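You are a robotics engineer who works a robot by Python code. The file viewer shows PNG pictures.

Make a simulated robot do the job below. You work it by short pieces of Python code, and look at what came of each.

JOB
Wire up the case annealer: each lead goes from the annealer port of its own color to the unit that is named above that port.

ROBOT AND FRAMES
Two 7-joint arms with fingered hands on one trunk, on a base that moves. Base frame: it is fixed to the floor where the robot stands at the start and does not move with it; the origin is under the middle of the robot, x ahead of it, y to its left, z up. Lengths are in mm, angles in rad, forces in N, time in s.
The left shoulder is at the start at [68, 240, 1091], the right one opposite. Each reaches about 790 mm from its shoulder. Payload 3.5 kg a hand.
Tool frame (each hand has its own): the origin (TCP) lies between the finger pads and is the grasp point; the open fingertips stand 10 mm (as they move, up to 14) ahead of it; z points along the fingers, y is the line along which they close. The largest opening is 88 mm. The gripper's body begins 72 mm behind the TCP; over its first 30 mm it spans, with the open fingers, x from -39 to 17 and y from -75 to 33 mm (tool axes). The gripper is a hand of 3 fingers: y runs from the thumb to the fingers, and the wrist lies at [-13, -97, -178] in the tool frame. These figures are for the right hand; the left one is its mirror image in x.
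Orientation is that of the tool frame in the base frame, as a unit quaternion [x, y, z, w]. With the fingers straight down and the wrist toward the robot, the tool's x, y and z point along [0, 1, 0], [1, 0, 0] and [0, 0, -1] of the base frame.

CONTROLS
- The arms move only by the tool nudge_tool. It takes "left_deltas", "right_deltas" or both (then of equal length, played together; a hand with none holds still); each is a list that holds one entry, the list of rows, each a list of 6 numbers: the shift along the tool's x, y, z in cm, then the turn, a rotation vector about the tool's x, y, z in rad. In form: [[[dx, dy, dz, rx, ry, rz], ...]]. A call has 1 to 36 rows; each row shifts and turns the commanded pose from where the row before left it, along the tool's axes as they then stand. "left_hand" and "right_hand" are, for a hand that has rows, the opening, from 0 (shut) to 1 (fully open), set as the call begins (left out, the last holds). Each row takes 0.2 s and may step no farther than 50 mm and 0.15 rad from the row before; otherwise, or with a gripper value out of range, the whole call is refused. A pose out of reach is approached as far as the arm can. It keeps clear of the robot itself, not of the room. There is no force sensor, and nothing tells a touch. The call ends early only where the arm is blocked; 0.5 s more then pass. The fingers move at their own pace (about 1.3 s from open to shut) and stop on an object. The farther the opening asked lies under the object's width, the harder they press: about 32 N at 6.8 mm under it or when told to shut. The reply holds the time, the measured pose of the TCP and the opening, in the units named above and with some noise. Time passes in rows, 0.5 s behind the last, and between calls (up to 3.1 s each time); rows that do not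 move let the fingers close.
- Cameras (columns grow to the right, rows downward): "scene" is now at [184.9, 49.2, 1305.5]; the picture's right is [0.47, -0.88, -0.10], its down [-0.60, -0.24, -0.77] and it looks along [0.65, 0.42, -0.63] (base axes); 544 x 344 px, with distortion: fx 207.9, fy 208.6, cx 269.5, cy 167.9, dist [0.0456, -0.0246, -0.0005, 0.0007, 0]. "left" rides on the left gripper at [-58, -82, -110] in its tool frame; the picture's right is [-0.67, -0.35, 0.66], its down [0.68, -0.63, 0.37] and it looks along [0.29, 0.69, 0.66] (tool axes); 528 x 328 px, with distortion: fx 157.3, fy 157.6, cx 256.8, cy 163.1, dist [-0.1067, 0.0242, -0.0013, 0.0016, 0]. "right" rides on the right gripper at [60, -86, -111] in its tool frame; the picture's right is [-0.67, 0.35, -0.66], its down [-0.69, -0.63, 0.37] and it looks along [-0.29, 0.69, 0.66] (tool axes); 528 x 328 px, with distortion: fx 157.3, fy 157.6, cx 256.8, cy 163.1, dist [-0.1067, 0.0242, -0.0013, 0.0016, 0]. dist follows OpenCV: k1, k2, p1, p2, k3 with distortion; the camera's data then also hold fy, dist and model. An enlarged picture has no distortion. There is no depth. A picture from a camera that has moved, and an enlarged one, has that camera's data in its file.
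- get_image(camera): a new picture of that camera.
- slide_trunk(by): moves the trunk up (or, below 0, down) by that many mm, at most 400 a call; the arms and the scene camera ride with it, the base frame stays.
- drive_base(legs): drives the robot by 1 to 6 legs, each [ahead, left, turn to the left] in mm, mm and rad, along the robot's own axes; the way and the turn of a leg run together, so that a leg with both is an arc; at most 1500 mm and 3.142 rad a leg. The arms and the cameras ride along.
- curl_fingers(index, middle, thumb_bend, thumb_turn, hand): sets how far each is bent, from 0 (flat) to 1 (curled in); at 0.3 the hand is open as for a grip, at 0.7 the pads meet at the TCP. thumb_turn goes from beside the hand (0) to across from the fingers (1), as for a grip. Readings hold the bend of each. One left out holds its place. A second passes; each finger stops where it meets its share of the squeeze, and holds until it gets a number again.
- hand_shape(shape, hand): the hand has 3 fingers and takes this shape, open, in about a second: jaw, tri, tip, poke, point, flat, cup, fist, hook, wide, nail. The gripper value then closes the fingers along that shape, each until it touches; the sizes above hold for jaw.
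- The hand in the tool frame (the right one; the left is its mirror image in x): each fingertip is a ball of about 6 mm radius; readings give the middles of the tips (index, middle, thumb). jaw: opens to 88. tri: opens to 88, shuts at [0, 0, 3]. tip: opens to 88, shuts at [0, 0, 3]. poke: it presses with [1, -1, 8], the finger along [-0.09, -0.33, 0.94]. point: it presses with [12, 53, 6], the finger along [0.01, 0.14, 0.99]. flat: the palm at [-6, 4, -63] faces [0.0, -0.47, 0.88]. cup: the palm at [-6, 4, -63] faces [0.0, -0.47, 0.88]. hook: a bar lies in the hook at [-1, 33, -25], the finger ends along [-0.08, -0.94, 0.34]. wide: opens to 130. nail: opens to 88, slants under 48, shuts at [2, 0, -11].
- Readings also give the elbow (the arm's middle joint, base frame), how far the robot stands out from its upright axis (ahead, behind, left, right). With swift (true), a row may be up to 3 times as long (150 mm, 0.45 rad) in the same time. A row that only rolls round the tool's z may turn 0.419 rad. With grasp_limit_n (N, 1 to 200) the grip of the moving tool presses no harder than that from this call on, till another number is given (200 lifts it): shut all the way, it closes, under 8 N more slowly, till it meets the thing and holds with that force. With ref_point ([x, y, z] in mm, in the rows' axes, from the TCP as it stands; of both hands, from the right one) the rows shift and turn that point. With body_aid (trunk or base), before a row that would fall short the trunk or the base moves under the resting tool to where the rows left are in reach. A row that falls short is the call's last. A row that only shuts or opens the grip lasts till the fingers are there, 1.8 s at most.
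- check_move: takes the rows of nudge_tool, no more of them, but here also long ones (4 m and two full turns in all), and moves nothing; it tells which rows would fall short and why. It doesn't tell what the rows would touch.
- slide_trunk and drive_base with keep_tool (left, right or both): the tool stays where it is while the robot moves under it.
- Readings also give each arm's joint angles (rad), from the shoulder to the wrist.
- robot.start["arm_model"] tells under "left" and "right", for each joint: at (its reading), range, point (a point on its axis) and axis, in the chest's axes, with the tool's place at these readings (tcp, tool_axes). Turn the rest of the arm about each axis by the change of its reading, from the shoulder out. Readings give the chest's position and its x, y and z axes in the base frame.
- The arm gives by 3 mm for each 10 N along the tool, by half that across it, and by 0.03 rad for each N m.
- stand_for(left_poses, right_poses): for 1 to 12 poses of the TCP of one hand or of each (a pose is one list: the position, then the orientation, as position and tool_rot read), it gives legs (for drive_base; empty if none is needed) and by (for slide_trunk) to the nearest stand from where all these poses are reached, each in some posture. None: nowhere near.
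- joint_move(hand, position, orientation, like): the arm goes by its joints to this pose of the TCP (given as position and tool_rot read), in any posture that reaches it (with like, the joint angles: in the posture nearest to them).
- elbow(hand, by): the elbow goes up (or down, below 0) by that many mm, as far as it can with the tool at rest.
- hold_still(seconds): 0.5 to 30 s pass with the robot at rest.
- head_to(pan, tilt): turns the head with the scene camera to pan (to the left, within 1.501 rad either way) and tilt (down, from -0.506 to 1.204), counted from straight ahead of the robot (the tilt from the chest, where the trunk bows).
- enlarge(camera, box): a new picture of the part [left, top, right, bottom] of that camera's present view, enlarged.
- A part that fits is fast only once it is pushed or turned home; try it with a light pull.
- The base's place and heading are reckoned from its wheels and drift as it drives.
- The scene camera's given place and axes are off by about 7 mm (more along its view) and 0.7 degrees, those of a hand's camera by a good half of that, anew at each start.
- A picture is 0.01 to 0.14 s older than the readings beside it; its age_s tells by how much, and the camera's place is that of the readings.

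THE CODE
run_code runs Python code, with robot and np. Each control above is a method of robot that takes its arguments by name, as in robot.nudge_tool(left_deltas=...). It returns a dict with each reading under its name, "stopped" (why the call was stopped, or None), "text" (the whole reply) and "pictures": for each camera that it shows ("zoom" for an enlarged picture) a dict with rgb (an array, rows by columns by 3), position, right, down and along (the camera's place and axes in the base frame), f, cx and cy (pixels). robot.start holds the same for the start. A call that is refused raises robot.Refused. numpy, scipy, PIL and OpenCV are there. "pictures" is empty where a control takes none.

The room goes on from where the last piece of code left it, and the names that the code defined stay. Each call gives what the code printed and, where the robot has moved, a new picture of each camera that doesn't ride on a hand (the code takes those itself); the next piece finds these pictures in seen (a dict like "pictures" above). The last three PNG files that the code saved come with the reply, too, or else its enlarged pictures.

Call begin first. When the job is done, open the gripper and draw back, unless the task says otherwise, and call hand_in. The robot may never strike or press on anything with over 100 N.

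Request:
begin()

```text
The code runs in /workdir/runs/start0.
t: 0.0
left_position: [327.2, 401.9, 1250.8]
left_tool_rot: [0.707, 0.707, 0.0, 0.0]
left_grip_width: 87.7
left_shape: jaw
left_bend: [0.3, 0.3, 0.3, 0.97]
left_fingertips: [[-4.8, 49.6, 2.3], [9.4, 50.0, 2.7], [-0.2, -50.3, 1.1]]
left_joint angles: [-0.073, 1.854, 1.361, 1.791, 2.841, -2.496, 1.506]
left_elbow: [100.6, 522.2, 1198.3]
right_position: [426.4, 28.8, 1184.2]
right_tool_rot: [0.707, 0.707, -0.001, -0.001]
right_grip_width: 87.3
right_shape: jaw
right_bend: [0.3, 0.3, 0.3, 0.97]
right_fingertips: [[4.8, 49.9, 2.2], [-9.5, 49.8, 2.8], [0.2, -49.8, 1.0]]
right_joint angles: [2.491, 0.775, -1.377, 1.761, -2.059, 1.93, -2.234]
right_elbow: [301.2, -269.5, 1332.8]
trunk travel left (down, up): [-178.0, 277.0]
robot x, y, heading: [-0.9, 0.0, 0.0]
stands out: [492.0, 230.0, 589.0, 318.0]
chest position: [33.9, 1.9, 1097.9]
chest axes: [[0.9791, -0.0003, -0.2036], [0.0, 1.0, -0.0016], [0.2036, 0.0015, 0.9791]]
head pan, tilt: [0.503, 0.508]
at 0 s; pictures: scene
```

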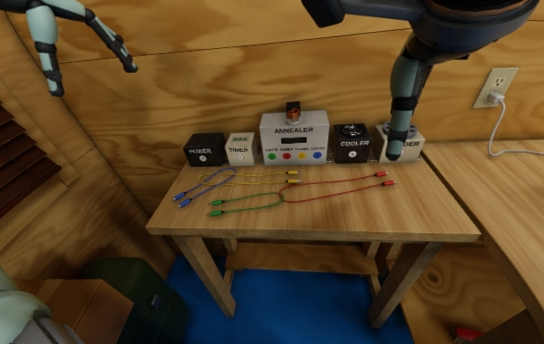

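```python
print(robot.start.keys())
p=robot.start['pictures']['scene']
print({k:v for k,v in p.items() if k!='rgb'})
print(robot.start['arm_model'])
r=robot.enlarge(camera='scene',box=[160,90,440,240])
r2=robot.enlarge(camera='scene',box=[245,95,345,175])
r3=robot.enlarge(camera='scene',box=[165,120,305,230])
print({k:v for k,v in r['pictures']['zoom'].items() if k!='rgb'}, r['pictures']['zoom']['rgb'].shape)
```

```text
dict_keys(['stopped', 'text', 't', 'left_position', 'left_tool_rot', 'left_grip_width', 'left_shape', 'left_bend', 'left_fingertips', 'left_joint angles', 'left_elbow', 'right_position', 'right_tool_rot', 'right_grip_width', 'right_shape', 'right_bend', 'right_fingertips', 'right_joint angles', 'right_elbow', 'trunk travel left (down, up)', 'robot x, y, heading', 'stands out', 'chest position', 'chest axes', 'head pan, tilt', 'pictures', 'arm_model'])
{'position': array([ 184.9,   49.2, 1305.5]), 'right': array([ 0.4711, -0.8768, -0.0966]), 'down': array([-0.5956, -0.2354, -0.768 ]), 'along': array([ 0.6506,  0.4194, -0.6332]), 'f': 207.9, 'cx': 269.5, 'cy': 167.9, 'fy': 208.6, 'dist': array([ 0.0456, -0.0246, -0.0005,  0.0007,  0.    ]), 'model': 'radial', 'age_s': 0.023}
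{'left': {'at': [-0.07383, 1.85389, 1.36171, 1.79036, 2.84175, -2.49634, 1.50622], 'range': [[-1.15192, 2.96706], [-0.40143, 2.56563], [-2.56563, 2.56563], [0.03491, 2.51327], [-2.86234, 2.86234], [-2.86234, 2.86234], [-3.00197, 3.00197]], 'point': [[36.9, 171.3, 1.0], [35.4, 238.7, 1.2], [35.2, 325.4, 26.5], [42.7, 519.9, 112.4], [69.1, 502.1, 202.9], [121.7, 410.4, 366.0], [163.1, 410.5, 329.8]], 'axis': [[0.0011, -0.9549, -0.297], [0.9975, 0.0222, -0.0678], [0.0023, -0.9598, -0.2808], [0.9609, 0.0798, -0.265], [-0.2706, 0.4719, -0.8391], [-0.9452, -0.0546, -0.322], [-0.7532, -0.0015, 0.6578]], 'slides': [False, False, False, False, False, False, False], 'tcp': [253.1, 398.1, 211.8], 'tool_axes': [[0.0005, 1.0, 0.0028], [0.9786, -0.0011, 0.2056], [0.2056, 0.0027, -0.9786]]}, 'right': {'at': [2.49041, 0.77528, -1.37672, 1.76191, -2.05879, 1.92946, -2.23332], 'range': [[-1.15192, 2.96706], [-0.40143, 2.56563], [-2.56563, 2.56563], [0.03491, 2.51327], [-2.86234, 2.86234], [-2.86234, 2.86234], [-3.00197, 3.00197]], 'point': [[37.0, -174.7, 0.5], [49.0, -231.6, 34.6], [97.5, -252.3, 107.9], [214.1, -272.5, 284.8], [231.2, -182.2, 312.5], [233.9, 12.0, 320.0], [275.2, 12.1, 283.8]], 'axis': [[-0.0005, -0.9558, 0.2941], [0.797, -0.178, -0.5772], [0.5369, -0.2291, 0.8119], [-0.8354, -0.01, 0.5496], [0.0137, 0.9992, 0.039], [-0.0743, 0.5345, -0.8419], [0.7521, 0.0023, -0.659]], 'slides': [False, False, False, False, False, False, False], 'tcp': [365.0, 25.2, 165.7], 'tool_axes': [[-0.0011, 1.0, 0.0022], [0.979, 0.0006, 0.2041], [0.2041, 0.0024, -0.979]]}}
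{'position': array([ 184.9,   49.2, 1305.5]), 'right': array([ 0.4711, -0.8768, -0.0966]), 'down': array([-0.5956, -0.2354, -0.768 ]), 'along': array([ 0.6506,  0.4194, -0.6332]), 'f': 410.6, 'cx': 214.1, 'cy': 178.3, 'age_s': 0.023} (346, 544, 3)
at 0 s; pictures: 002_zoom.png, 003_zoom.png, 004_zoom.png
```

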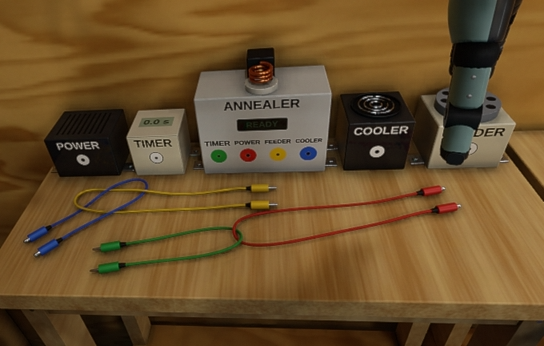

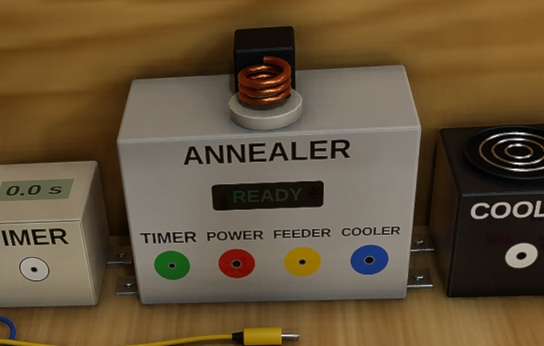

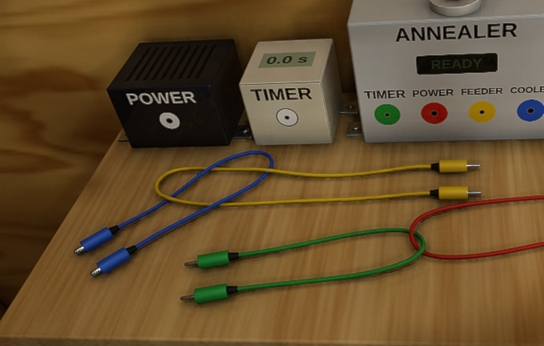

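```python
import numpy as np, cv2
from PIL import Image
from scipy.spatial.transform import Rotation as R
np.set_printoptions(precision=3,suppress=True,linewidth=160)
def save(p,name,s=2):
    im=Image.fromarray(p['rgb']); im=im.resize((im.width*s,im.height*s),Image.LANCZOS); im.save(name)
L0=robot.get_image(camera='left')['pictures']['left']
R0=robot.get_image(camera='right')['pictures']['right']
S0=robot.get_image(camera='scene')['pictures']['scene']
save(L0,'a.png');save(R0,'b.png');save(S0,'c.png')
```

```text
at 0 s; pictures: a.png, b.png, c.png
```

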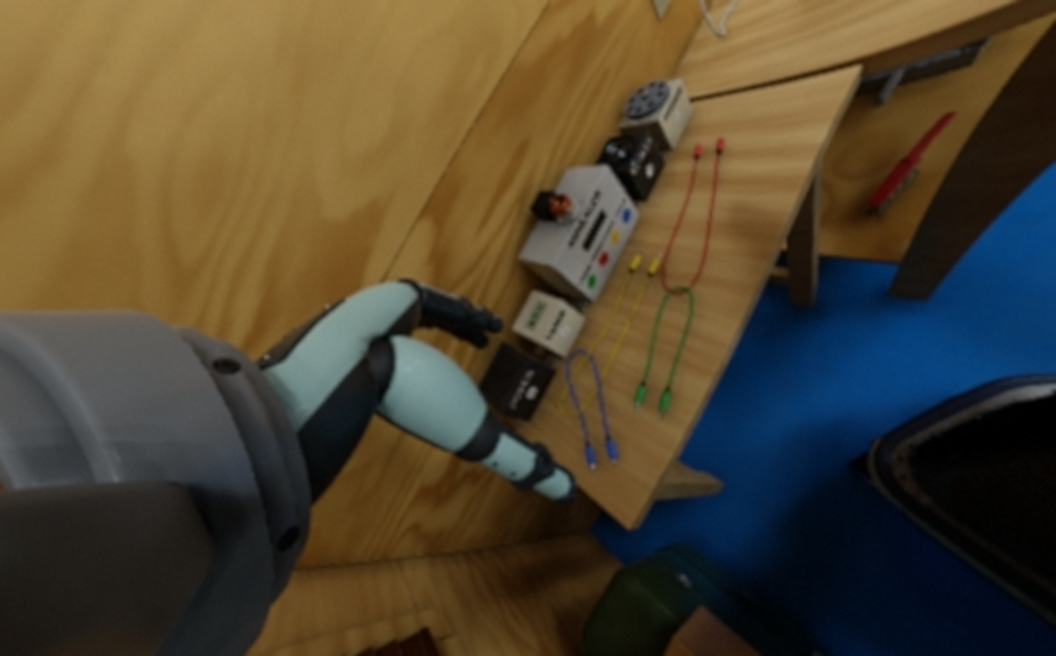

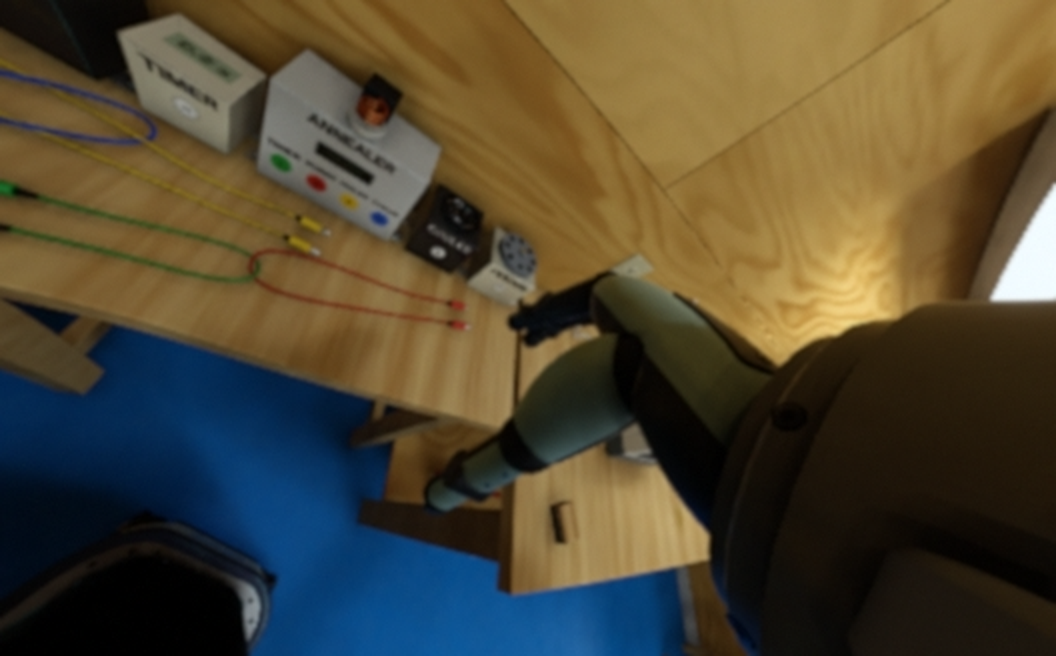

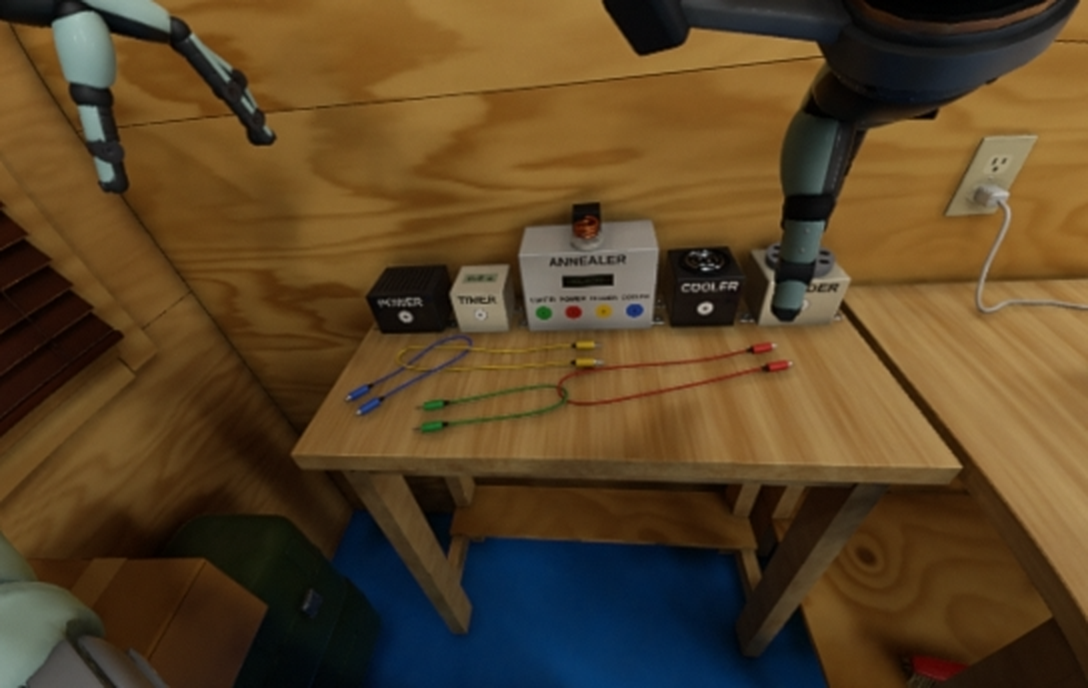

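```python
def Kd(p):
    K=np.array([[p['f'],0,p['cx']],[0,p.get('fy',p['f']),p['cy']],[0,0,1.]])
    d=np.array(p.get('dist',np.zeros(5)),float)
    return K,d
def Rm(p): return np.array([p['right'],p['down'],p['along']]).T
def ray(p,uv,s=1):
    u,v=(np.array(uv,float)+0.5)/s-0.5
    K,d=Kd(p)
    xy=cv2.undistortPointsIter(np.array([[[u,v]]]),K,d,None,None,(3,100,1e-9))[0,0]
    w=Rm(p)@np.array([xy[0],xy[1],1.]); return np.array(p['position'],float),w/np.linalg.norm(w)
def proj(p,X,s=1):
    X=np.atleast_2d(np.array(X,float)); c=(X-p['position'])@Rm(p)
    K,d=Kd(p)
    uv=cv2.projectPoints(c,np.zeros(3),np.zeros(3),K,d)[0][:,0]
    return (uv+0.5)*s-0.5
def tri(rays):
    A=np.zeros((3,3));b=np.zeros(3)
    for o,w in rays:
        M=np.eye(3)-np.outer(w,w);A+=M;b+=M@o
    X=np.linalg.solve(A,b)
    return X,np.array([np.linalg.norm(np.cross(X-o,w)) for o,w in rays])
def onz(p,uv,z,s=1):
    o,w=ray(p,uv,s); return o+w*(z-o[2])/w[2]
for n,a,b,c in [('g',(543,313),(591,281),(281,162)),('r',(574,312),(603,259),(316,183)),('y',(604,311),(615,237),(348,201)),('b',(635,310),(626,215),(379,218)),('timer',(480,315),None,(186,107)),('cool',(704,308),(648,175),(437,252)),('pow',(405,317),(531,392),None),('FL',(293,455),(633,530),None),('FR',(961,466),(862,64),None),('red1',(764,347),(698,151),(456,304)),('red2',(777,366),(720,146),(457,325)),('gr1',(433,406),(640,397),(5,188))]:
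    rs=[ray(p,x,2) for p,x in zip((S0,L0,R0),(a,b,c)) if x is not None]
    print(n,*tri(rs))
```

```text
g [669.064 354.111 887.238] [4.79  5.194 7.257]
r [690.849 307.449 884.804] [6.018 5.056 8.326]
y [709.568 260.811 885.802] [5.841 4.646 8.028]
b [731.797 214.171 884.742] [4.892 4.705 7.651]
timer [592.071 421.564 922.302] [3.382 3.382]
cool [789.877 114.538 869.366] [6.977 3.092 7.583]
pow [584.232 588.586 876.898] [1.072 1.072]
FL [303.153 558.032 840.8  ] [3.63 3.63]
FR [ 638.842 -203.835  837.201] [0.942 0.942]
red1 [751.558  18.868 848.124] [7.34  4.451 9.244]
red2 [716.141  -4.312 848.593] [5.255 5.615 9.225]
gr1 [450.009 426.024 845.701] [3.64  3.493 6.172]
at 0 s; pictures: none, as the robot has not moved
```

```python
views={}
for n,(pan,tilt) in {'a':(1.4,0.9),'b':(0.4,1.15),'c':(-0.9,0.9)}.items():
    r=robot.head_to(pan=pan,tilt=tilt)
    p=robot.get_image(camera='scene')['pictures']['scene']; views[n]=p; save(p,n+'.png')
r=robot.head_to(pan=0.42,tilt=0.55)
print(r['text'])
```

```text
t: 7.0
left_position: [327.1, 402.1, 1250.9]
left_tool_rot: [0.707, 0.707, -0.001, 0.0]
left_grip_width: 87.7
left_shape: jaw
left_bend: [0.3, 0.3, 0.3, 0.97]
left_fingertips: [[-4.8, 49.6, 2.3], [9.4, 50.0, 2.7], [-0.2, -50.3, 1.1]]
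left_joint angles: [-0.073, 1.854, 1.361, 1.789, 2.845, -2.499, 1.506]
left_elbow: [100.6, 522.2, 1198.3]
right_position: [426.7, 29.0, 1184.4]
right_tool_rot: [0.707, 0.707, -0.002, -0.001]
right_grip_width: 87.3
right_shape: jaw
right_bend: [0.3, 0.3, 0.3, 0.97]
right_fingertips: [[4.8, 49.9, 2.2], [-9.5, 49.8, 2.8], [0.2, -49.8, 1.0]]
right_joint angles: [2.491, 0.775, -1.377, 1.759, -2.058, 1.93, -2.236]
right_elbow: [301.2, -269.5, 1332.8]
trunk travel left (down, up): [-178.0, 277.0]
robot x, y, heading: [-0.9, 0.0, 0.0]
stands out: [492.0, 230.0, 589.0, 318.0]
chest position: [33.9, 1.9, 1097.8]
chest axes: [[0.9791, -0.0003, -0.2036], [0.0, 1.0, -0.0015], [0.2036, 0.0015, 0.979]]
head pan, tilt: [0.421, 0.55]
at 7 s; pictures: scene, a.png, b.png, c.png
```

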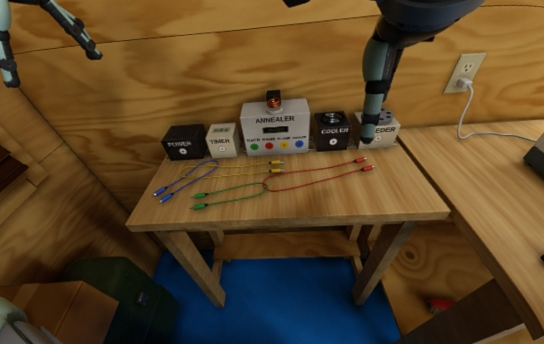

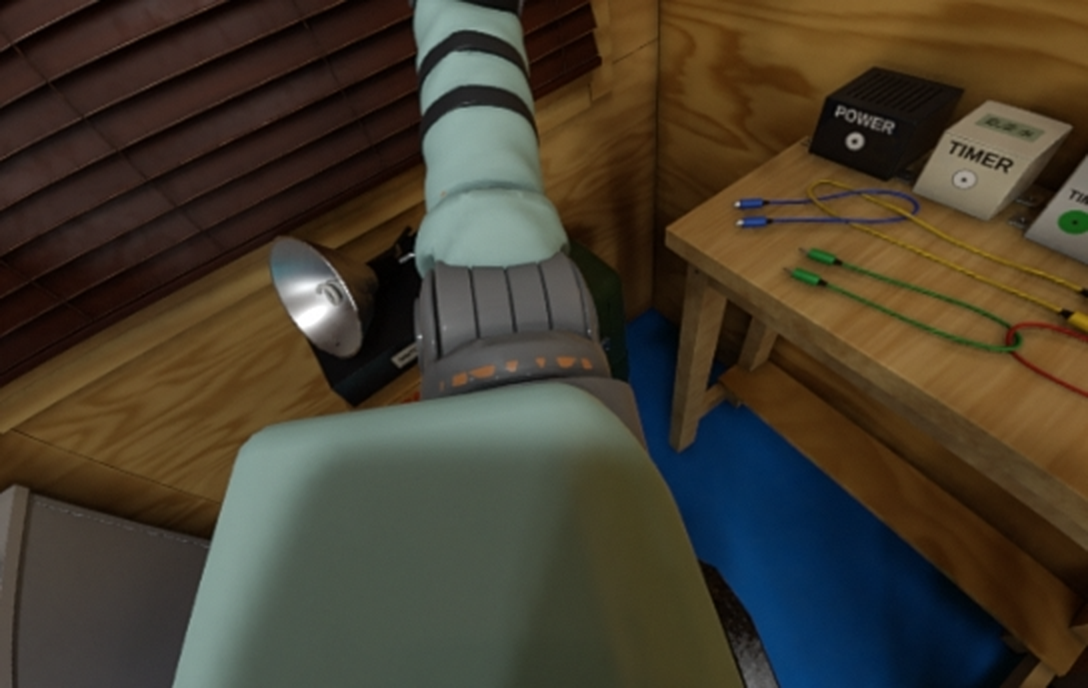

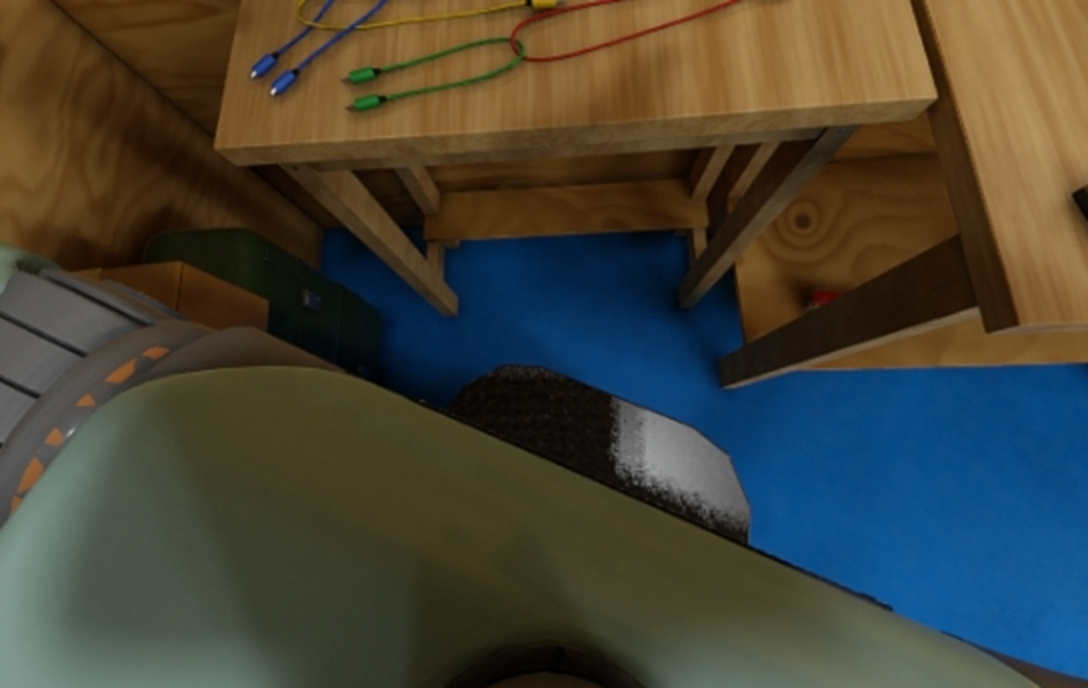

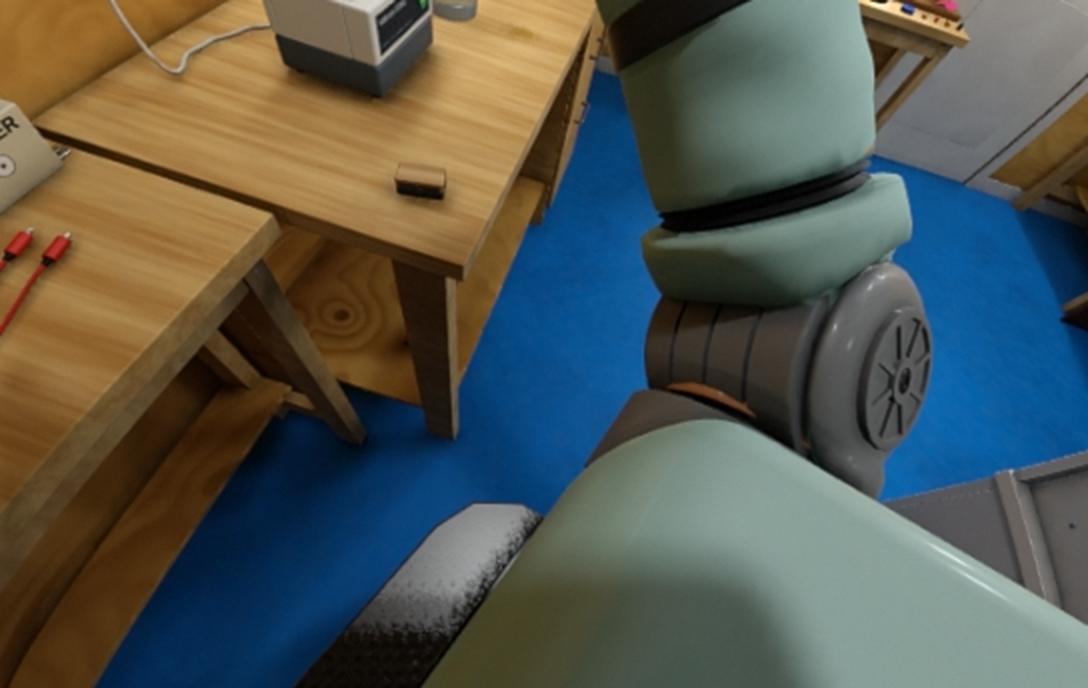

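```python
TH=0.418
def Rz(a): return R.from_rotvec([0,0,a]).as_matrix()
def toT(X): return np.asarray(X)@Rz(TH)
def frT(X): return np.asarray(X)@Rz(TH).T
b=views['b'];a=views['a'];c=views['c']
for n,p,uv,z in [('corner floor',a,(655,310),0),('corner floor',b,(323,232),0),('leg FL',b,(457,314),0),('leg FR',b,(683,305),0),('rt leg',b,(725,386),0),('green box',b,(383,352),0),('green box',b,(375,375),0),('rt table corner',c,(465,265),830),('base',b,(520,365),250),('base',b,(730,455),250),('FL',b,(215,147),838),('FR',b,(937,96),838)]:
    X=onz(p,uv,z,2);print(n,X,toT(X))
print('cardbox',tri([ray(b,(268,300),2),ray(S0,(267,605),2)]))
z1=robot.enlarge(camera='scene',box=[150,150,240,206])['pictures']['zoom'];save(z1,'a.png')
z2=robot.enlarge(camera='scene',box=[230,150,320,206])['pictures']['zoom'];save(z2,'b.png')
z3=robot.enlarge(camera='scene',box=[310,115,400,175])['pictures']['zoom'];save(z3,'c.png')
```

```text
corner floor [ 466.999 1053.681    0.   ] [854.517 773.391   0.   ]
corner floor [ 449.187 1062.117    0.   ] [841.662 788.332   0.   ]
leg FL [353.896 505.236   0.   ] [528.519 318.078   0.   ]
leg FR [ 635.339 -143.62     0.   ] [ 522.338 -389.16     0.   ]
rt leg [ 443.772 -329.936    0.   ] [ 271.632 -481.672    0.   ]
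green box [154.269 674.236   0.   ] [414.682 553.563   0.   ]
green box [ 79.732 664.077   0.   ] [342.438 574.536   0.   ]
rt table corner [ 404.913 -335.556  830.   ] [ 233.838 -471.033  830.   ]
base [251.521 207.068 250.   ] [313.921  87.139 250.   ]
base [ 240.605 -313.137  250.   ] [  92.777 -383.846  250.   ]
FL [299.309 556.845 838.   ] [499.582 387.402 838.   ]
FR [ 629.357 -205.603  838.   ] [ 491.71  -443.378  838.   ]
cardbox (array([160.591, 718.492, 459.525]), array([1.2, 1.2]))
at 7 s; pictures: a.png, b.png, c.png
```

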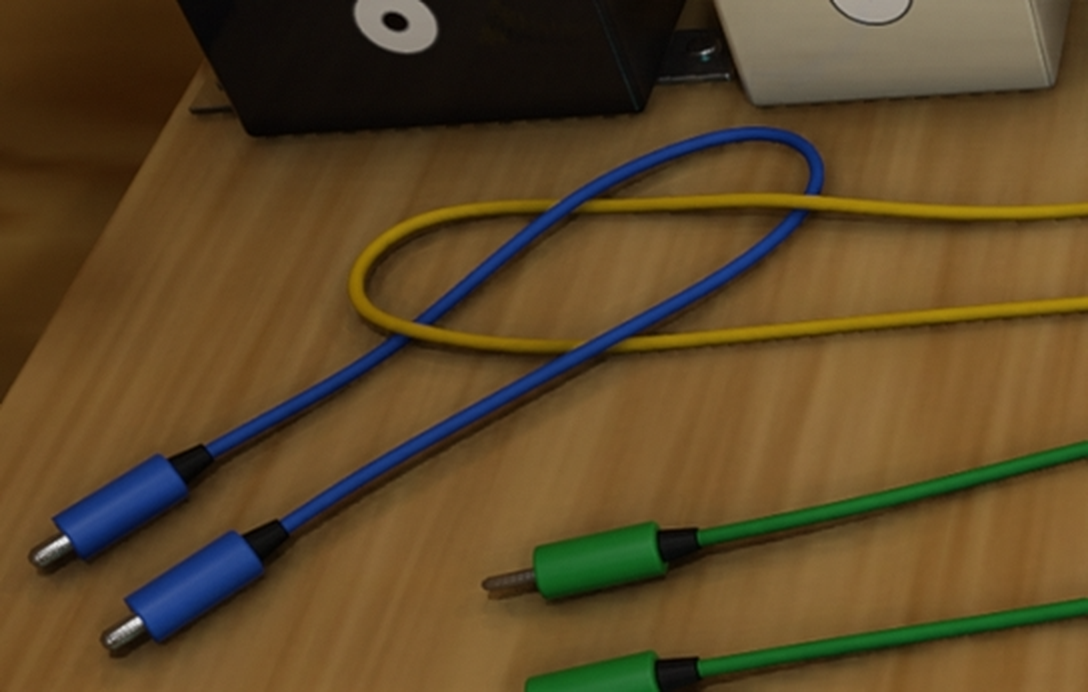

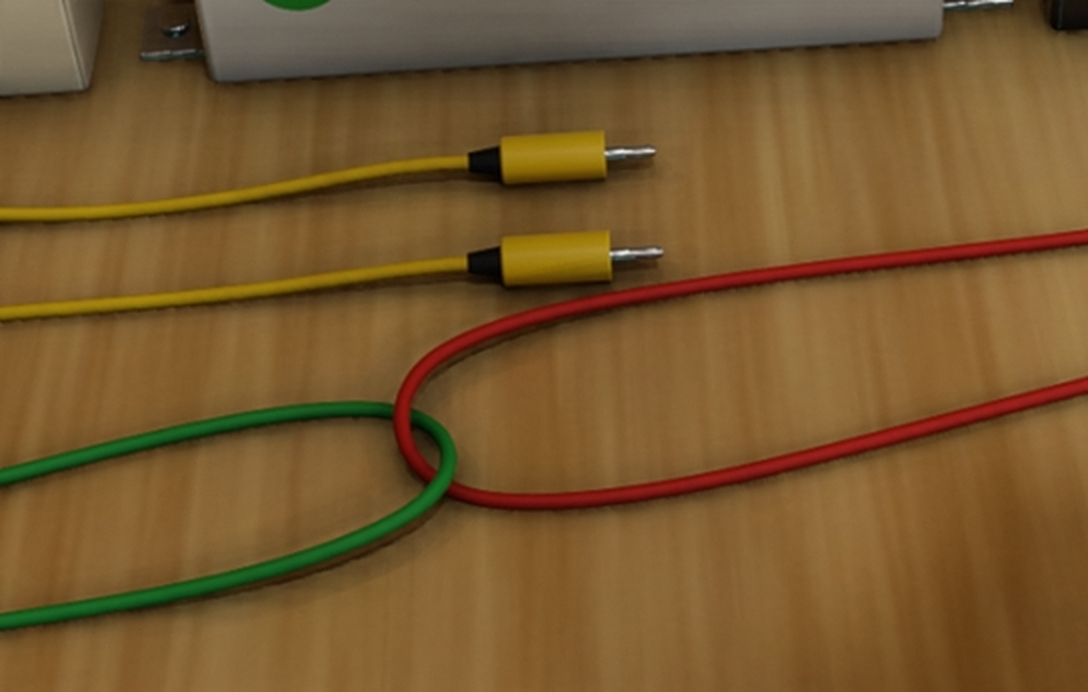

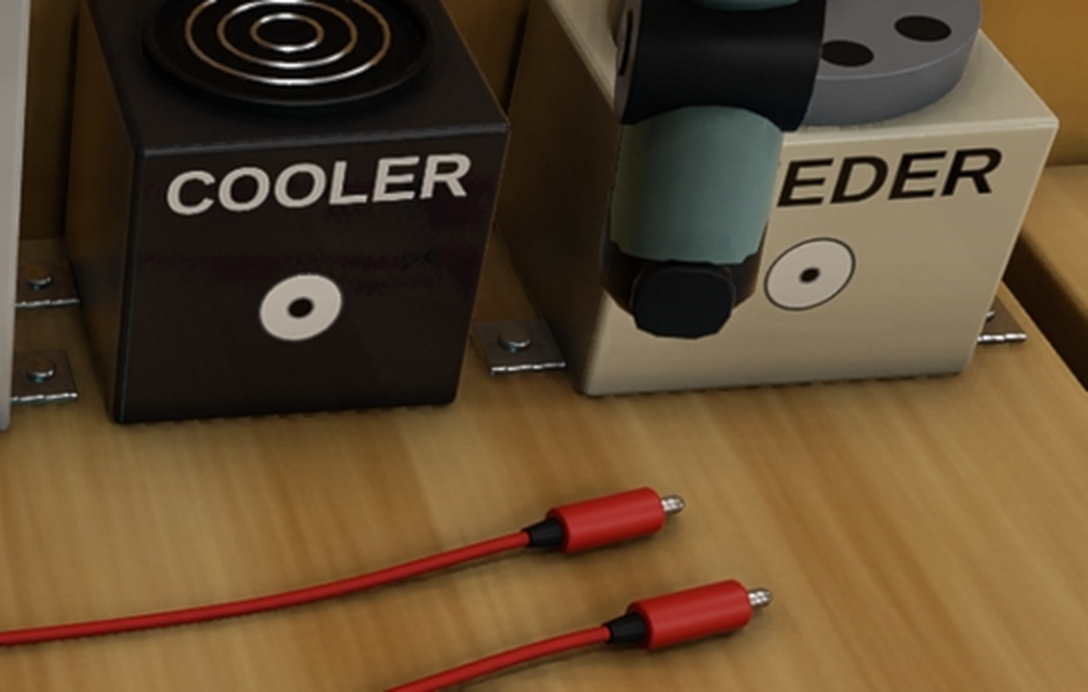

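```python
import time
st=robot.drive_base(legs=[[0,0,TH]])
print(st['text'])
st=robot.head_to(pan=0,tilt=0.6)
from PIL import ImageDraw
def topview(ps,z=841,u0=480,u1=800,v0=-470,v1=410,s=1.5,name='top.png',grid=True):
    W=int((v1-v0)*s);H=int((u1-u0)*s)
    vv,uu=np.meshgrid(v1-np.arange(W)/s,u1-np.arange(H)/s)
    X=frT(np.stack([uu.ravel(),vv.ravel(),np.full(uu.size,z)],1))
    out=np.zeros((H,W,3),np.uint8)
    for p in ps:
        c=(X-p['position'])@Rm(p);K,d=Kd(p)
        x=c[:,0]/c[:,2];y=c[:,1]/c[:,2];r2=x*x+y*y;k=1+d[0]*r2+d[1]*r2*r2
        xd=x*k+2*d[2]*x*y+d[3]*(r2+2*x*x);yd=y*k+d[2]*(r2+2*y*y)+2*d[3]*x*y
        mx=(xd*K[0,0]+K[0,2]).reshape(H,W).astype('f4');my=(yd*K[1,1]+K[1,2]).reshape(H,W).astype('f4')
        im=cv2.remap(p['rgb'],mx,my,cv2.INTER_CUBIC)
        m=(mx>1)&(my>1)&(mx<p['rgb'].shape[1]-2)&(my<p['rgb'].shape[0]-2)&(c[:,2].reshape(H,W)>0)
        out[m]=im[m]
    im=Image.fromarray(out);d=ImageDraw.Draw(im)
    if grid:
        for u in range(int(np.ceil(u0/50))*50,int(u1),50):
            d.text((2,(u1-u)*s-5),str(u),fill=(255,255,255))
            for v in range(int(np.ceil(v0/50))*50,int(v1),50):
                x,y=(v1-v)*s,(u1-u)*s;d.line([x-2,y,x+2,y],fill=(255,255,255));d.line([x,y-2,x,y+2],fill=(255,255,255))
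        for v in range(int(np.ceil(v0/50))*50,int(v1),50): d.text(((v1-v)*s-10,H-12),str(v),fill=(255,255,255))
    im.save(name);return out
def zoom_at(cam,p,X,w=90):
    uv=proj(p,X)[0];Hh,Ww=p['rgb'].shape[:2];h=w*Hh/Ww
    l=np.clip(uv[0]-w/2,0,Ww-w);t=np.clip(uv[1]-h/2,0,Hh-h)
    return robot.enlarge(camera=cam,box=[int(round(l)),int(round(t)),int(round(l+w)),int(round(t+h))])['pictures']['zoom']
def img(cam): return robot.get_image(camera=cam)['pictures'][cam]
def survey(name='top.png'):
    p=img('scene');zs=[zoom_at('scene',p,frT([640,v,841]),150) for v in (-280,260,0)]
    topview([p]+zs,name=name);return p,zs
p,zs=survey()
```

```text
t: 8.8
left_position: [134.3, 500.5, 1250.9]
left_tool_rot: [0.544, 0.839, 0.0, -0.001]
left_grip_width: 87.7
left_shape: jaw
left_bend: [0.3, 0.3, 0.3, 0.97]
left_fingertips: [[-4.8, 49.6, 2.3], [9.4, 50.0, 2.7], [-0.2, -50.3, 1.1]]
left_joint angles: [-0.073, 1.855, 1.361, 1.789, 2.843, -2.498, 1.506]
left_elbow: [-126.3, 516.6, 1201.4]
right_position: [380.0, 202.0, 1182.4]
right_tool_rot: [0.544, 0.839, -0.002, 0.0]
right_grip_width: 87.4
right_shape: jaw
right_bend: [0.3, 0.3, 0.3, 0.97]
right_fingertips: [[4.8, 49.9, 2.2], [-9.5, 49.8, 2.8], [0.2, -49.8, 1.0]]
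right_joint angles: [2.491, 0.775, -1.377, 1.761, -2.058, 1.93, -2.234]
right_elbow: [386.0, -122.6, 1333.7]
trunk travel left (down, up): [-178.0, 277.0]
robot x, y, heading: [0.5, -0.9, 0.424]
stands out: [492.0, 262.0, 589.0, 319.0]
chest position: [31.0, 15.2, 1098.3]
chest axes: [[0.8934, 0.4003, -0.2039], [-0.4091, 0.9125, -0.001], [0.1856, 0.0843, 0.979]]
head pan, tilt: [0.421, 0.55]
at 10 s; pictures: scene, top.png
```

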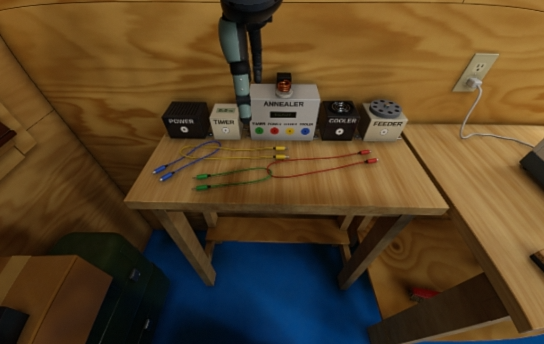

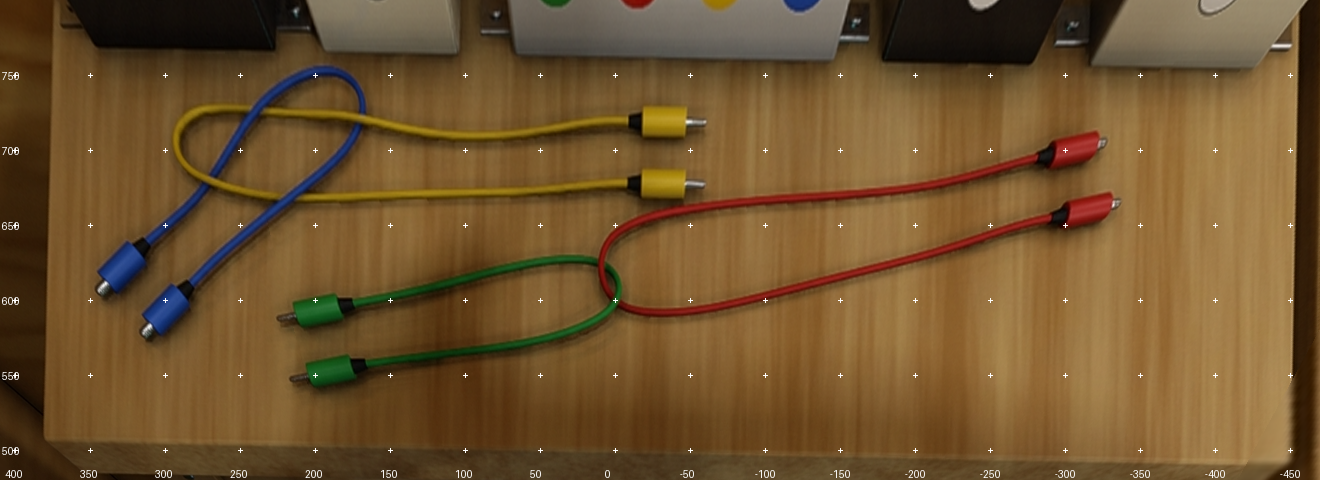

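```python
AM=robot.start['arm_model']
def fk(hand,q,full=False):
    m=AM[hand];Rt=np.eye(3);t=np.zeros(3);pts=[]
    for i in range(7):
        a=np.array(m['axis'][i]);a=a/np.linalg.norm(a);p=np.array(m['point'][i])
        pts.append(Rt@p+t)
        Ri=R.from_rotvec(a*(q[i]-m['at'][i])).as_matrix()
        t=t+Rt@(p-Ri@p);Rt=Rt@Ri
    P=Rt@np.array(m['tcp'])+t;A=Rt@np.array(m['tool_axes']).T
    return (P,A,np.array(pts)) if full else (P,A)
def chest(s): return np.array(s['chest position']),np.array(s['chest axes']).T
for h in('left','right'):
    P,A,pts=fk(h,st[h+'_joint angles'],True);c,C=chest(st);print(h,C@P+c,st[h+'_position'],(C@pts.T).T+c,st[h+'_elbow'])
def Rtool(hand,yaw,tilt=0.,roll=0.):
    # yaw: direction of the plug's pin in the table frame (0 = into the units, + to the left); tilt: hand leans back over the cable
    d=np.array([1.,0,0]);z=np.array([0,0,-1.])
    x=-d if hand=='right' else d
    A=np.array([x,np.cross(z,x),z]).T
    A=R.from_rotvec([0,-tilt,0]).as_matrix()@A
    A=R.from_rotvec([roll,0,0]).as_matrix()@A
    return Rz(TH+yaw)@A
def pose(P,A): return list(map(float,P))+list(map(float,R.from_matrix(A).as_quat()))
print(Rtool('right',-TH-np.pi/2),Rtool('right',-TH,0.3),Rtool('left',-TH,0.3))
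T=0.3
rp=[pose(frT([700,-305,846]),Rtool('right',-1.35,T)),pose(frT([550,-305,846]),Rtool('right',-1.5,T)),pose(frT([745,-370,885]),Rtool('right',0,T)),pose(frT([715,-30,846]),Rtool('right',-1.57,T)),pose(frT([745,-60,885]),Rtool('right',0,T))]
lp=[pose(frT([745,-225,885]),Rtool('left',0,T))]
r=robot.stand_for(right_poses=rp);print(r['text'])
r=robot.stand_for(right_poses=rp[2:3],left_poses=lp);print(r['text'])
r=robot.stand_for(right_poses=[pose(frT([750,290,885]),Rtool('right',0,T))]);print(r['text'])
```

```text
left [ 133.288  497.978 1253.554] [134.0, 501.0, 1250.7] [[  -6.154  186.702 1091.509]
 [ -34.957  247.656 1091.905]
 [ -65.834  328.862 1116.593]
 [-122.598  516.668 1198.892]
 [ -75.018  518.713 1282.172]
 [  39.585  469.991 1431.395]
 [  69.805  483.488 1387.478]] [-122.4, 516.9, 1202.1]
right [ 377.204  198.271 1186.319] [378.3, 200.9, 1182.7] [[ 135.079 -129.164 1091.518]
 [ 175.344 -173.435 1122.553]
 [ 240.695 -166.747 1184.505]
 [ 385.858 -123.623 1334.055]
 [ 369.452  -32.021 1357.593]
 [ 294.064  147.008 1364.155]
 [ 324.216  160.505 1320.285]] [384.3, -123.5, 1329.9]
[[-0.  1.  0.]
 [ 1.  0.  0.]
 [ 0.  0. -1.]] [[-0.955  0.     0.296]
 [ 0.     1.     0.   ]
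 [-0.296  0.    -0.955]] [[ 0.955  0.     0.296]
 [ 0.    -1.     0.   ]
 [ 0.296  0.    -0.955]]
legs: [[150.0, 0.0, 0.0]]
by: 0.0
legs: [[225.0, -150.0, 0.0]]
by: 0.0
legs: [[225.0, 225.0, 0.0]]
by: 0.0
at 10 s; pictures: scene
```

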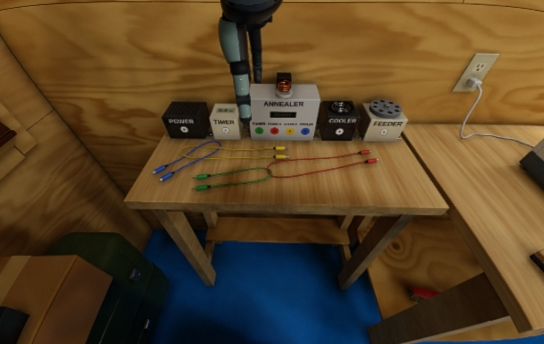

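```python
from scipy.optimize import least_squares
def ik(hand,P,A,c,C,q0,w=1e-3):
    Pc=C.T@(P-c);Ac=C.T@A;rg=np.array(AM[hand]['range'])
    q0=np.clip(q0,rg[:,0]+1e-3,rg[:,1]-1e-3)
    def f(q):
        p,a=fk(hand,q);return np.r_[(p-Pc)/100,R.from_matrix(a@Ac.T).as_rotvec(),w*(q-q0)]
    s=least_squares(f,q0,bounds=(rg[:,0],rg[:,1]),max_nfev=60)
    return s.x,np.linalg.norm(s.fun[:6])
def sols(hand,P,A,base,dz=0,n=40):
    c,C=chest(st);bx=st['robot x, y, heading'];c=c-np.r_[bx[0],bx[1],0]+frT([base[0],base[1],dz])
    rg=np.array(AM[hand]['range']);out=[];rs=np.random.RandomState(0)
    for i in range(n):
        q,e=ik(hand,P,A,c,C,rs.uniform(rg[:,0],rg[:,1]))
        if e<0.01:
            pts=toT((C@fk(hand,q,True)[2].T).T+c)
            out.append(np.r_[q,np.min(np.minimum(q-rg[:,0],rg[:,1]-q)),pts[3]])
    out=np.array(out)
    return out[np.argsort(-out[:,7])] if len(out) else out
for P,y in [([700,-305,846],-1.4),([745,-370,885],0),([715,-30,846],-1.57),([745,-60,885],0)]:
    print(P,y);print(sols('right',frT(P),Rtool('right',y,T),(200,-50),n=30)[:9])
```

```text
[700, -305, 846] -1.4
[[   0.51     0.284   -0.019    2.173    2.366    2.255    2.265    0.34   401.943 -356.492  823.075]
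 [   0.515    0.388   -0.08     2.173    0.915   -2.242    0.85     0.34   404.781 -384.183  832.965]
 [   0.526    0.016    0.14     2.174    2.189    2.227    1.997    0.339  398.056 -281.29   813.008]
 [   0.533    0.536   -0.17     2.174    0.995   -2.2      0.981    0.339  410.141 -421.494  852.763]
 [   0.565    0.685   -0.268    2.177    1.056   -2.133    1.096    0.337  416.92  -455.165  878.933]
 [   0.582    0.741   -0.309    2.178    1.074   -2.102    1.136    0.335  419.833 -466.732  890.413]
 [   0.686    0.962   -0.504    2.184    1.125   -1.949    1.283    0.329  433.486 -505.38   944.972]
 [   1.046    1.255   -1.006    2.202    1.13    -1.646    1.492    0.311  460.054 -532.031 1050.736]
 [   0.577    0.723   -0.295    2.177    2.762    2.112    2.817    0.1    418.925 -463.117  886.686]]
[745, -370, 885] 0
[[   0.822    1.261   -0.485    1.569   -1.666    1.426    1.372    0.944  429.77  -546.868 1033.894]
 [   1.008    1.401   -0.83     1.58    -1.388    1.217    1.363    0.934  431.474 -553.103 1081.237]
 [   1.5      1.499   -1.538    1.593   -0.971    0.973    1.235    0.921  442.447 -543.943 1147.437]
 [   1.52     1.499   -1.566    1.593   -0.955    0.966    1.228    0.921  443.013 -543.243 1149.69 ]
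 [   1.521    1.499   -1.568    1.593   -0.955    0.966    1.228    0.921  443.041 -543.209 1149.797]
 [   0.723    1.051   -0.175    1.562   -2.019    1.721    1.299    0.844  434.687 -524.196  978.639]
 [   0.721    1.045   -0.167    1.563    2.174   -1.73    -0.784    0.688  434.89  -523.333  977.149]
 [   1.811    1.473   -1.969    1.589   -0.708    0.877    1.096    0.596  452.577 -530.216 1181.22 ]
 [   0.836    1.278   -0.516    1.571    2.304   -1.403   -0.968    0.558  429.656 -548.054 1038.789]]
[715, -30, 846] -1.57
[[   2.225    0.253   -2.11     1.619   -2.162    1.298   -1.685    0.456  564.759 -191.57  1217.043]
 [   1.339    0.28    -1.084    1.621    1.367   -2.435    2.142    0.427  569.92  -270.334  980.974]
 [   1.331    0.275   -1.075    1.621    1.361   -2.443    2.138    0.419  568.858 -269.819  978.65 ]
 [   1.972    0.365   -1.814    1.626   -2.531    1.663   -1.931    0.331  590.529 -239.312 1159.273]
 [   1.077    0.069   -0.764    1.609    1.028   -2.59     1.882    0.272  520.76  -236.073  908.347]
 [   0.912   -0.151   -0.538    1.6      0.552   -2.456    1.475    0.251  471.714 -190.526  875.424]
 [   1.91     0.379   -1.743    1.627   -2.621    1.745   -2.       0.242  593.651 -247.811 1143.514]
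 [   0.871   -0.221   -0.475    1.597    1.741    2.386    2.686    0.181  456.916 -175.285  870.897]
 [   2.454    0.056   -2.394    1.609    1.848   -0.905    2.096    0.172  519.262 -128.856 1250.865]]
[745, -60, 885] 0
[[   1.165    0.611   -0.729    1.681    1.63    -1.436   -0.195    0.832  549.297 -383.8    975.269]
 [   1.197    0.645   -0.783    1.683    1.642   -1.379   -0.198    0.83   552.192 -389.49   986.333]
 [   1.487    0.826   -1.225    1.694    1.744   -0.962   -0.251    0.819  567.729 -409.066 1074.18 ]
 [   1.767    0.866   -1.616    1.697    1.875   -0.641   -0.354    0.816  572.458 -397.209 1144.388]
 [   0.994    0.314   -0.368    1.671    1.533   -1.858   -0.191    0.716  523.531 -322.025  908.651]
 [   1.337    0.756   -1.004    1.689   -2.082    1.159    2.289    0.713  561.643 -404.585 1031.372]
 [   1.39     0.785   -1.083    1.691   -2.018    1.086    2.325    0.677  564.167 -407.247 1047.005]
 [   1.732    0.866   -1.567    1.697   -1.637    0.68     2.455    0.547  572.268 -399.857 1136.084]
 [   0.94     0.097   -0.156    1.667    1.457   -2.115   -0.214    0.498  504.602 -268.441  885.123]]
at 10 s; pictures: none, as the robot has not moved
```

```python
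def upd(r):
    global st
    if 'left_position' in r: st=r
    if r.get('stopped'): print('STOPPED:',r['stopped'])
    return r
def cur(h): return np.array(st[h+'_position'],float),R.from_quat(st[h+'_tool_rot']).as_matrix()
def rows_for(h,wps,step=30,rstep=0.1,n=None,start=None):
    P0,A0=start or cur(h);rows=[]
    for P1,A1 in wps:
        P1=P0 if P1 is None else np.array(P1,float);A1=A0 if A1 is None else A1
        rv=R.from_matrix(A0.T@A1).as_rotvec()
        k=n or max(1,int(np.ceil(max(np.linalg.norm(P1-P0)/step,np.linalg.norm(rv)/rstep))))
        for i in range(k):
            Ai=A0@R.from_rotvec(rv*i/k).as_matrix()
            rows.append([float(x) for x in np.r_[Ai.T@(P1-P0)/k/10,rv/k]])
        P0,A0=P1,A1
    return rows
def play(h,rows,grip=None,**kw):
    for i in range(0,len(rows),36):
        a={h+'_deltas':[rows[i:i+36]]}
        if grip is not None:a[h+'_hand']=float(grip)
        r=upd(robot.nudge_tool(**a,**kw))
        if r.get('stopped'):break
    return r
def go(h,P=None,A=None,step=30,rstep=0.1,grip=None,**kw):
    return play(h,rows_for(h,[(P,A)],step,rstep),grip,**kw)
def goT(h,P=None,A=None,**kw): return go(h,None if P is None else frT(P),A,**kw)
def rel(h,d,step=20,**kw): return go(h,cur(h)[0]+frT(d),None,step=step,**kw)
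def grip(h,g,**kw): return play(h,[[0]*6],g,**kw)
def check(h,wps,**kw):
    print(robot.check_move(**{h+'_deltas':[rows_for(h,wps,**kw)]})['text'])
def show(hs=('left','right')):
    if isinstance(hs,str):hs=[hs]
    for h in hs:
        P,A=cur(h);d=toT(A[:,0]*(-1 if h=='right' else 1))
        print(h,'T',toT(P),'yaw %.3f tilt %.3f roll %.3f'%(np.arctan2(d[1],d[0]),np.arcsin(d[2]),np.arcsin(A[2,1])),'w',st[h+'_grip_width'],'elbow',toT(st[h+'_elbow']),'q',st[h+'_joint angles'])
    b=st['robot x, y, heading'];print('base',toT([b[0],b[1],0])[:2],round(b[2]-TH,3),'chest z',st['chest position'][2],'t',st['t'])
upd(robot.hold_still(seconds=0.5));show()
check('right',[(frT([430,-200,1100]),Rtool('right',-np.pi/2,0))])
check('right',[(frT([430,-200,1100]),Rtool('right',-np.pi/2,0)),(None,Rtool('right',0,T))])
check('left',[(frT([430,250,1100]),Rtool('left',np.pi/2,0)),(None,Rtool('left',0,T))])
```

```text
left T [ 325.836  403.47  1250.7  ] yaw 1.570 tilt -0.001 roll -0.002 w 87.7 elbow [  97.965  522.083 1202.1  ] q [-0.073, 1.854, 1.361, 1.789, 2.845, -2.499, 1.506]
right T [ 427.281   30.038 1182.7  ] yaw -1.570 tilt 0.002 roll -0.003 w 87.4 elbow [ 301.08  -268.867 1329.9  ] q [2.491, 0.775, -1.377, 1.761, -2.058, 1.93, -2.234]
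base [ 0.092 -1.025] 0.006 chest z 1098.4 t 10.6
every row is in reach
right fingertips at the last pose, as now bent (base frame): [[517.0, 16.0, 1100.0], [524.0, 3.0, 1099.0], [429.0, -30.0, 1101.0]]
right hand would fall short: row 17, 18, 19, 20, 21, 22, 23, 24, 25 (row 17: joint 7 at its end (1 is at the shoulder); short by 1.0 mm and 0.087 rad; another posture of the arm reaches the last pose; with body_aid the robot looks for a place from which the rows are in reach)
right fingertips at the last pose, as now bent (base frame): [[451.0, 34.0, 1098.0], [463.0, 40.0, 1102.0], [495.0, -55.0, 1101.0]]
every row is in reach
left fingertips at the last pose, as now bent (base frame): [[308.0, 355.0, 1098.0], [321.0, 360.0, 1102.0], [271.0, 447.0, 1101.0]]
at 11 s; pictures: scene
```

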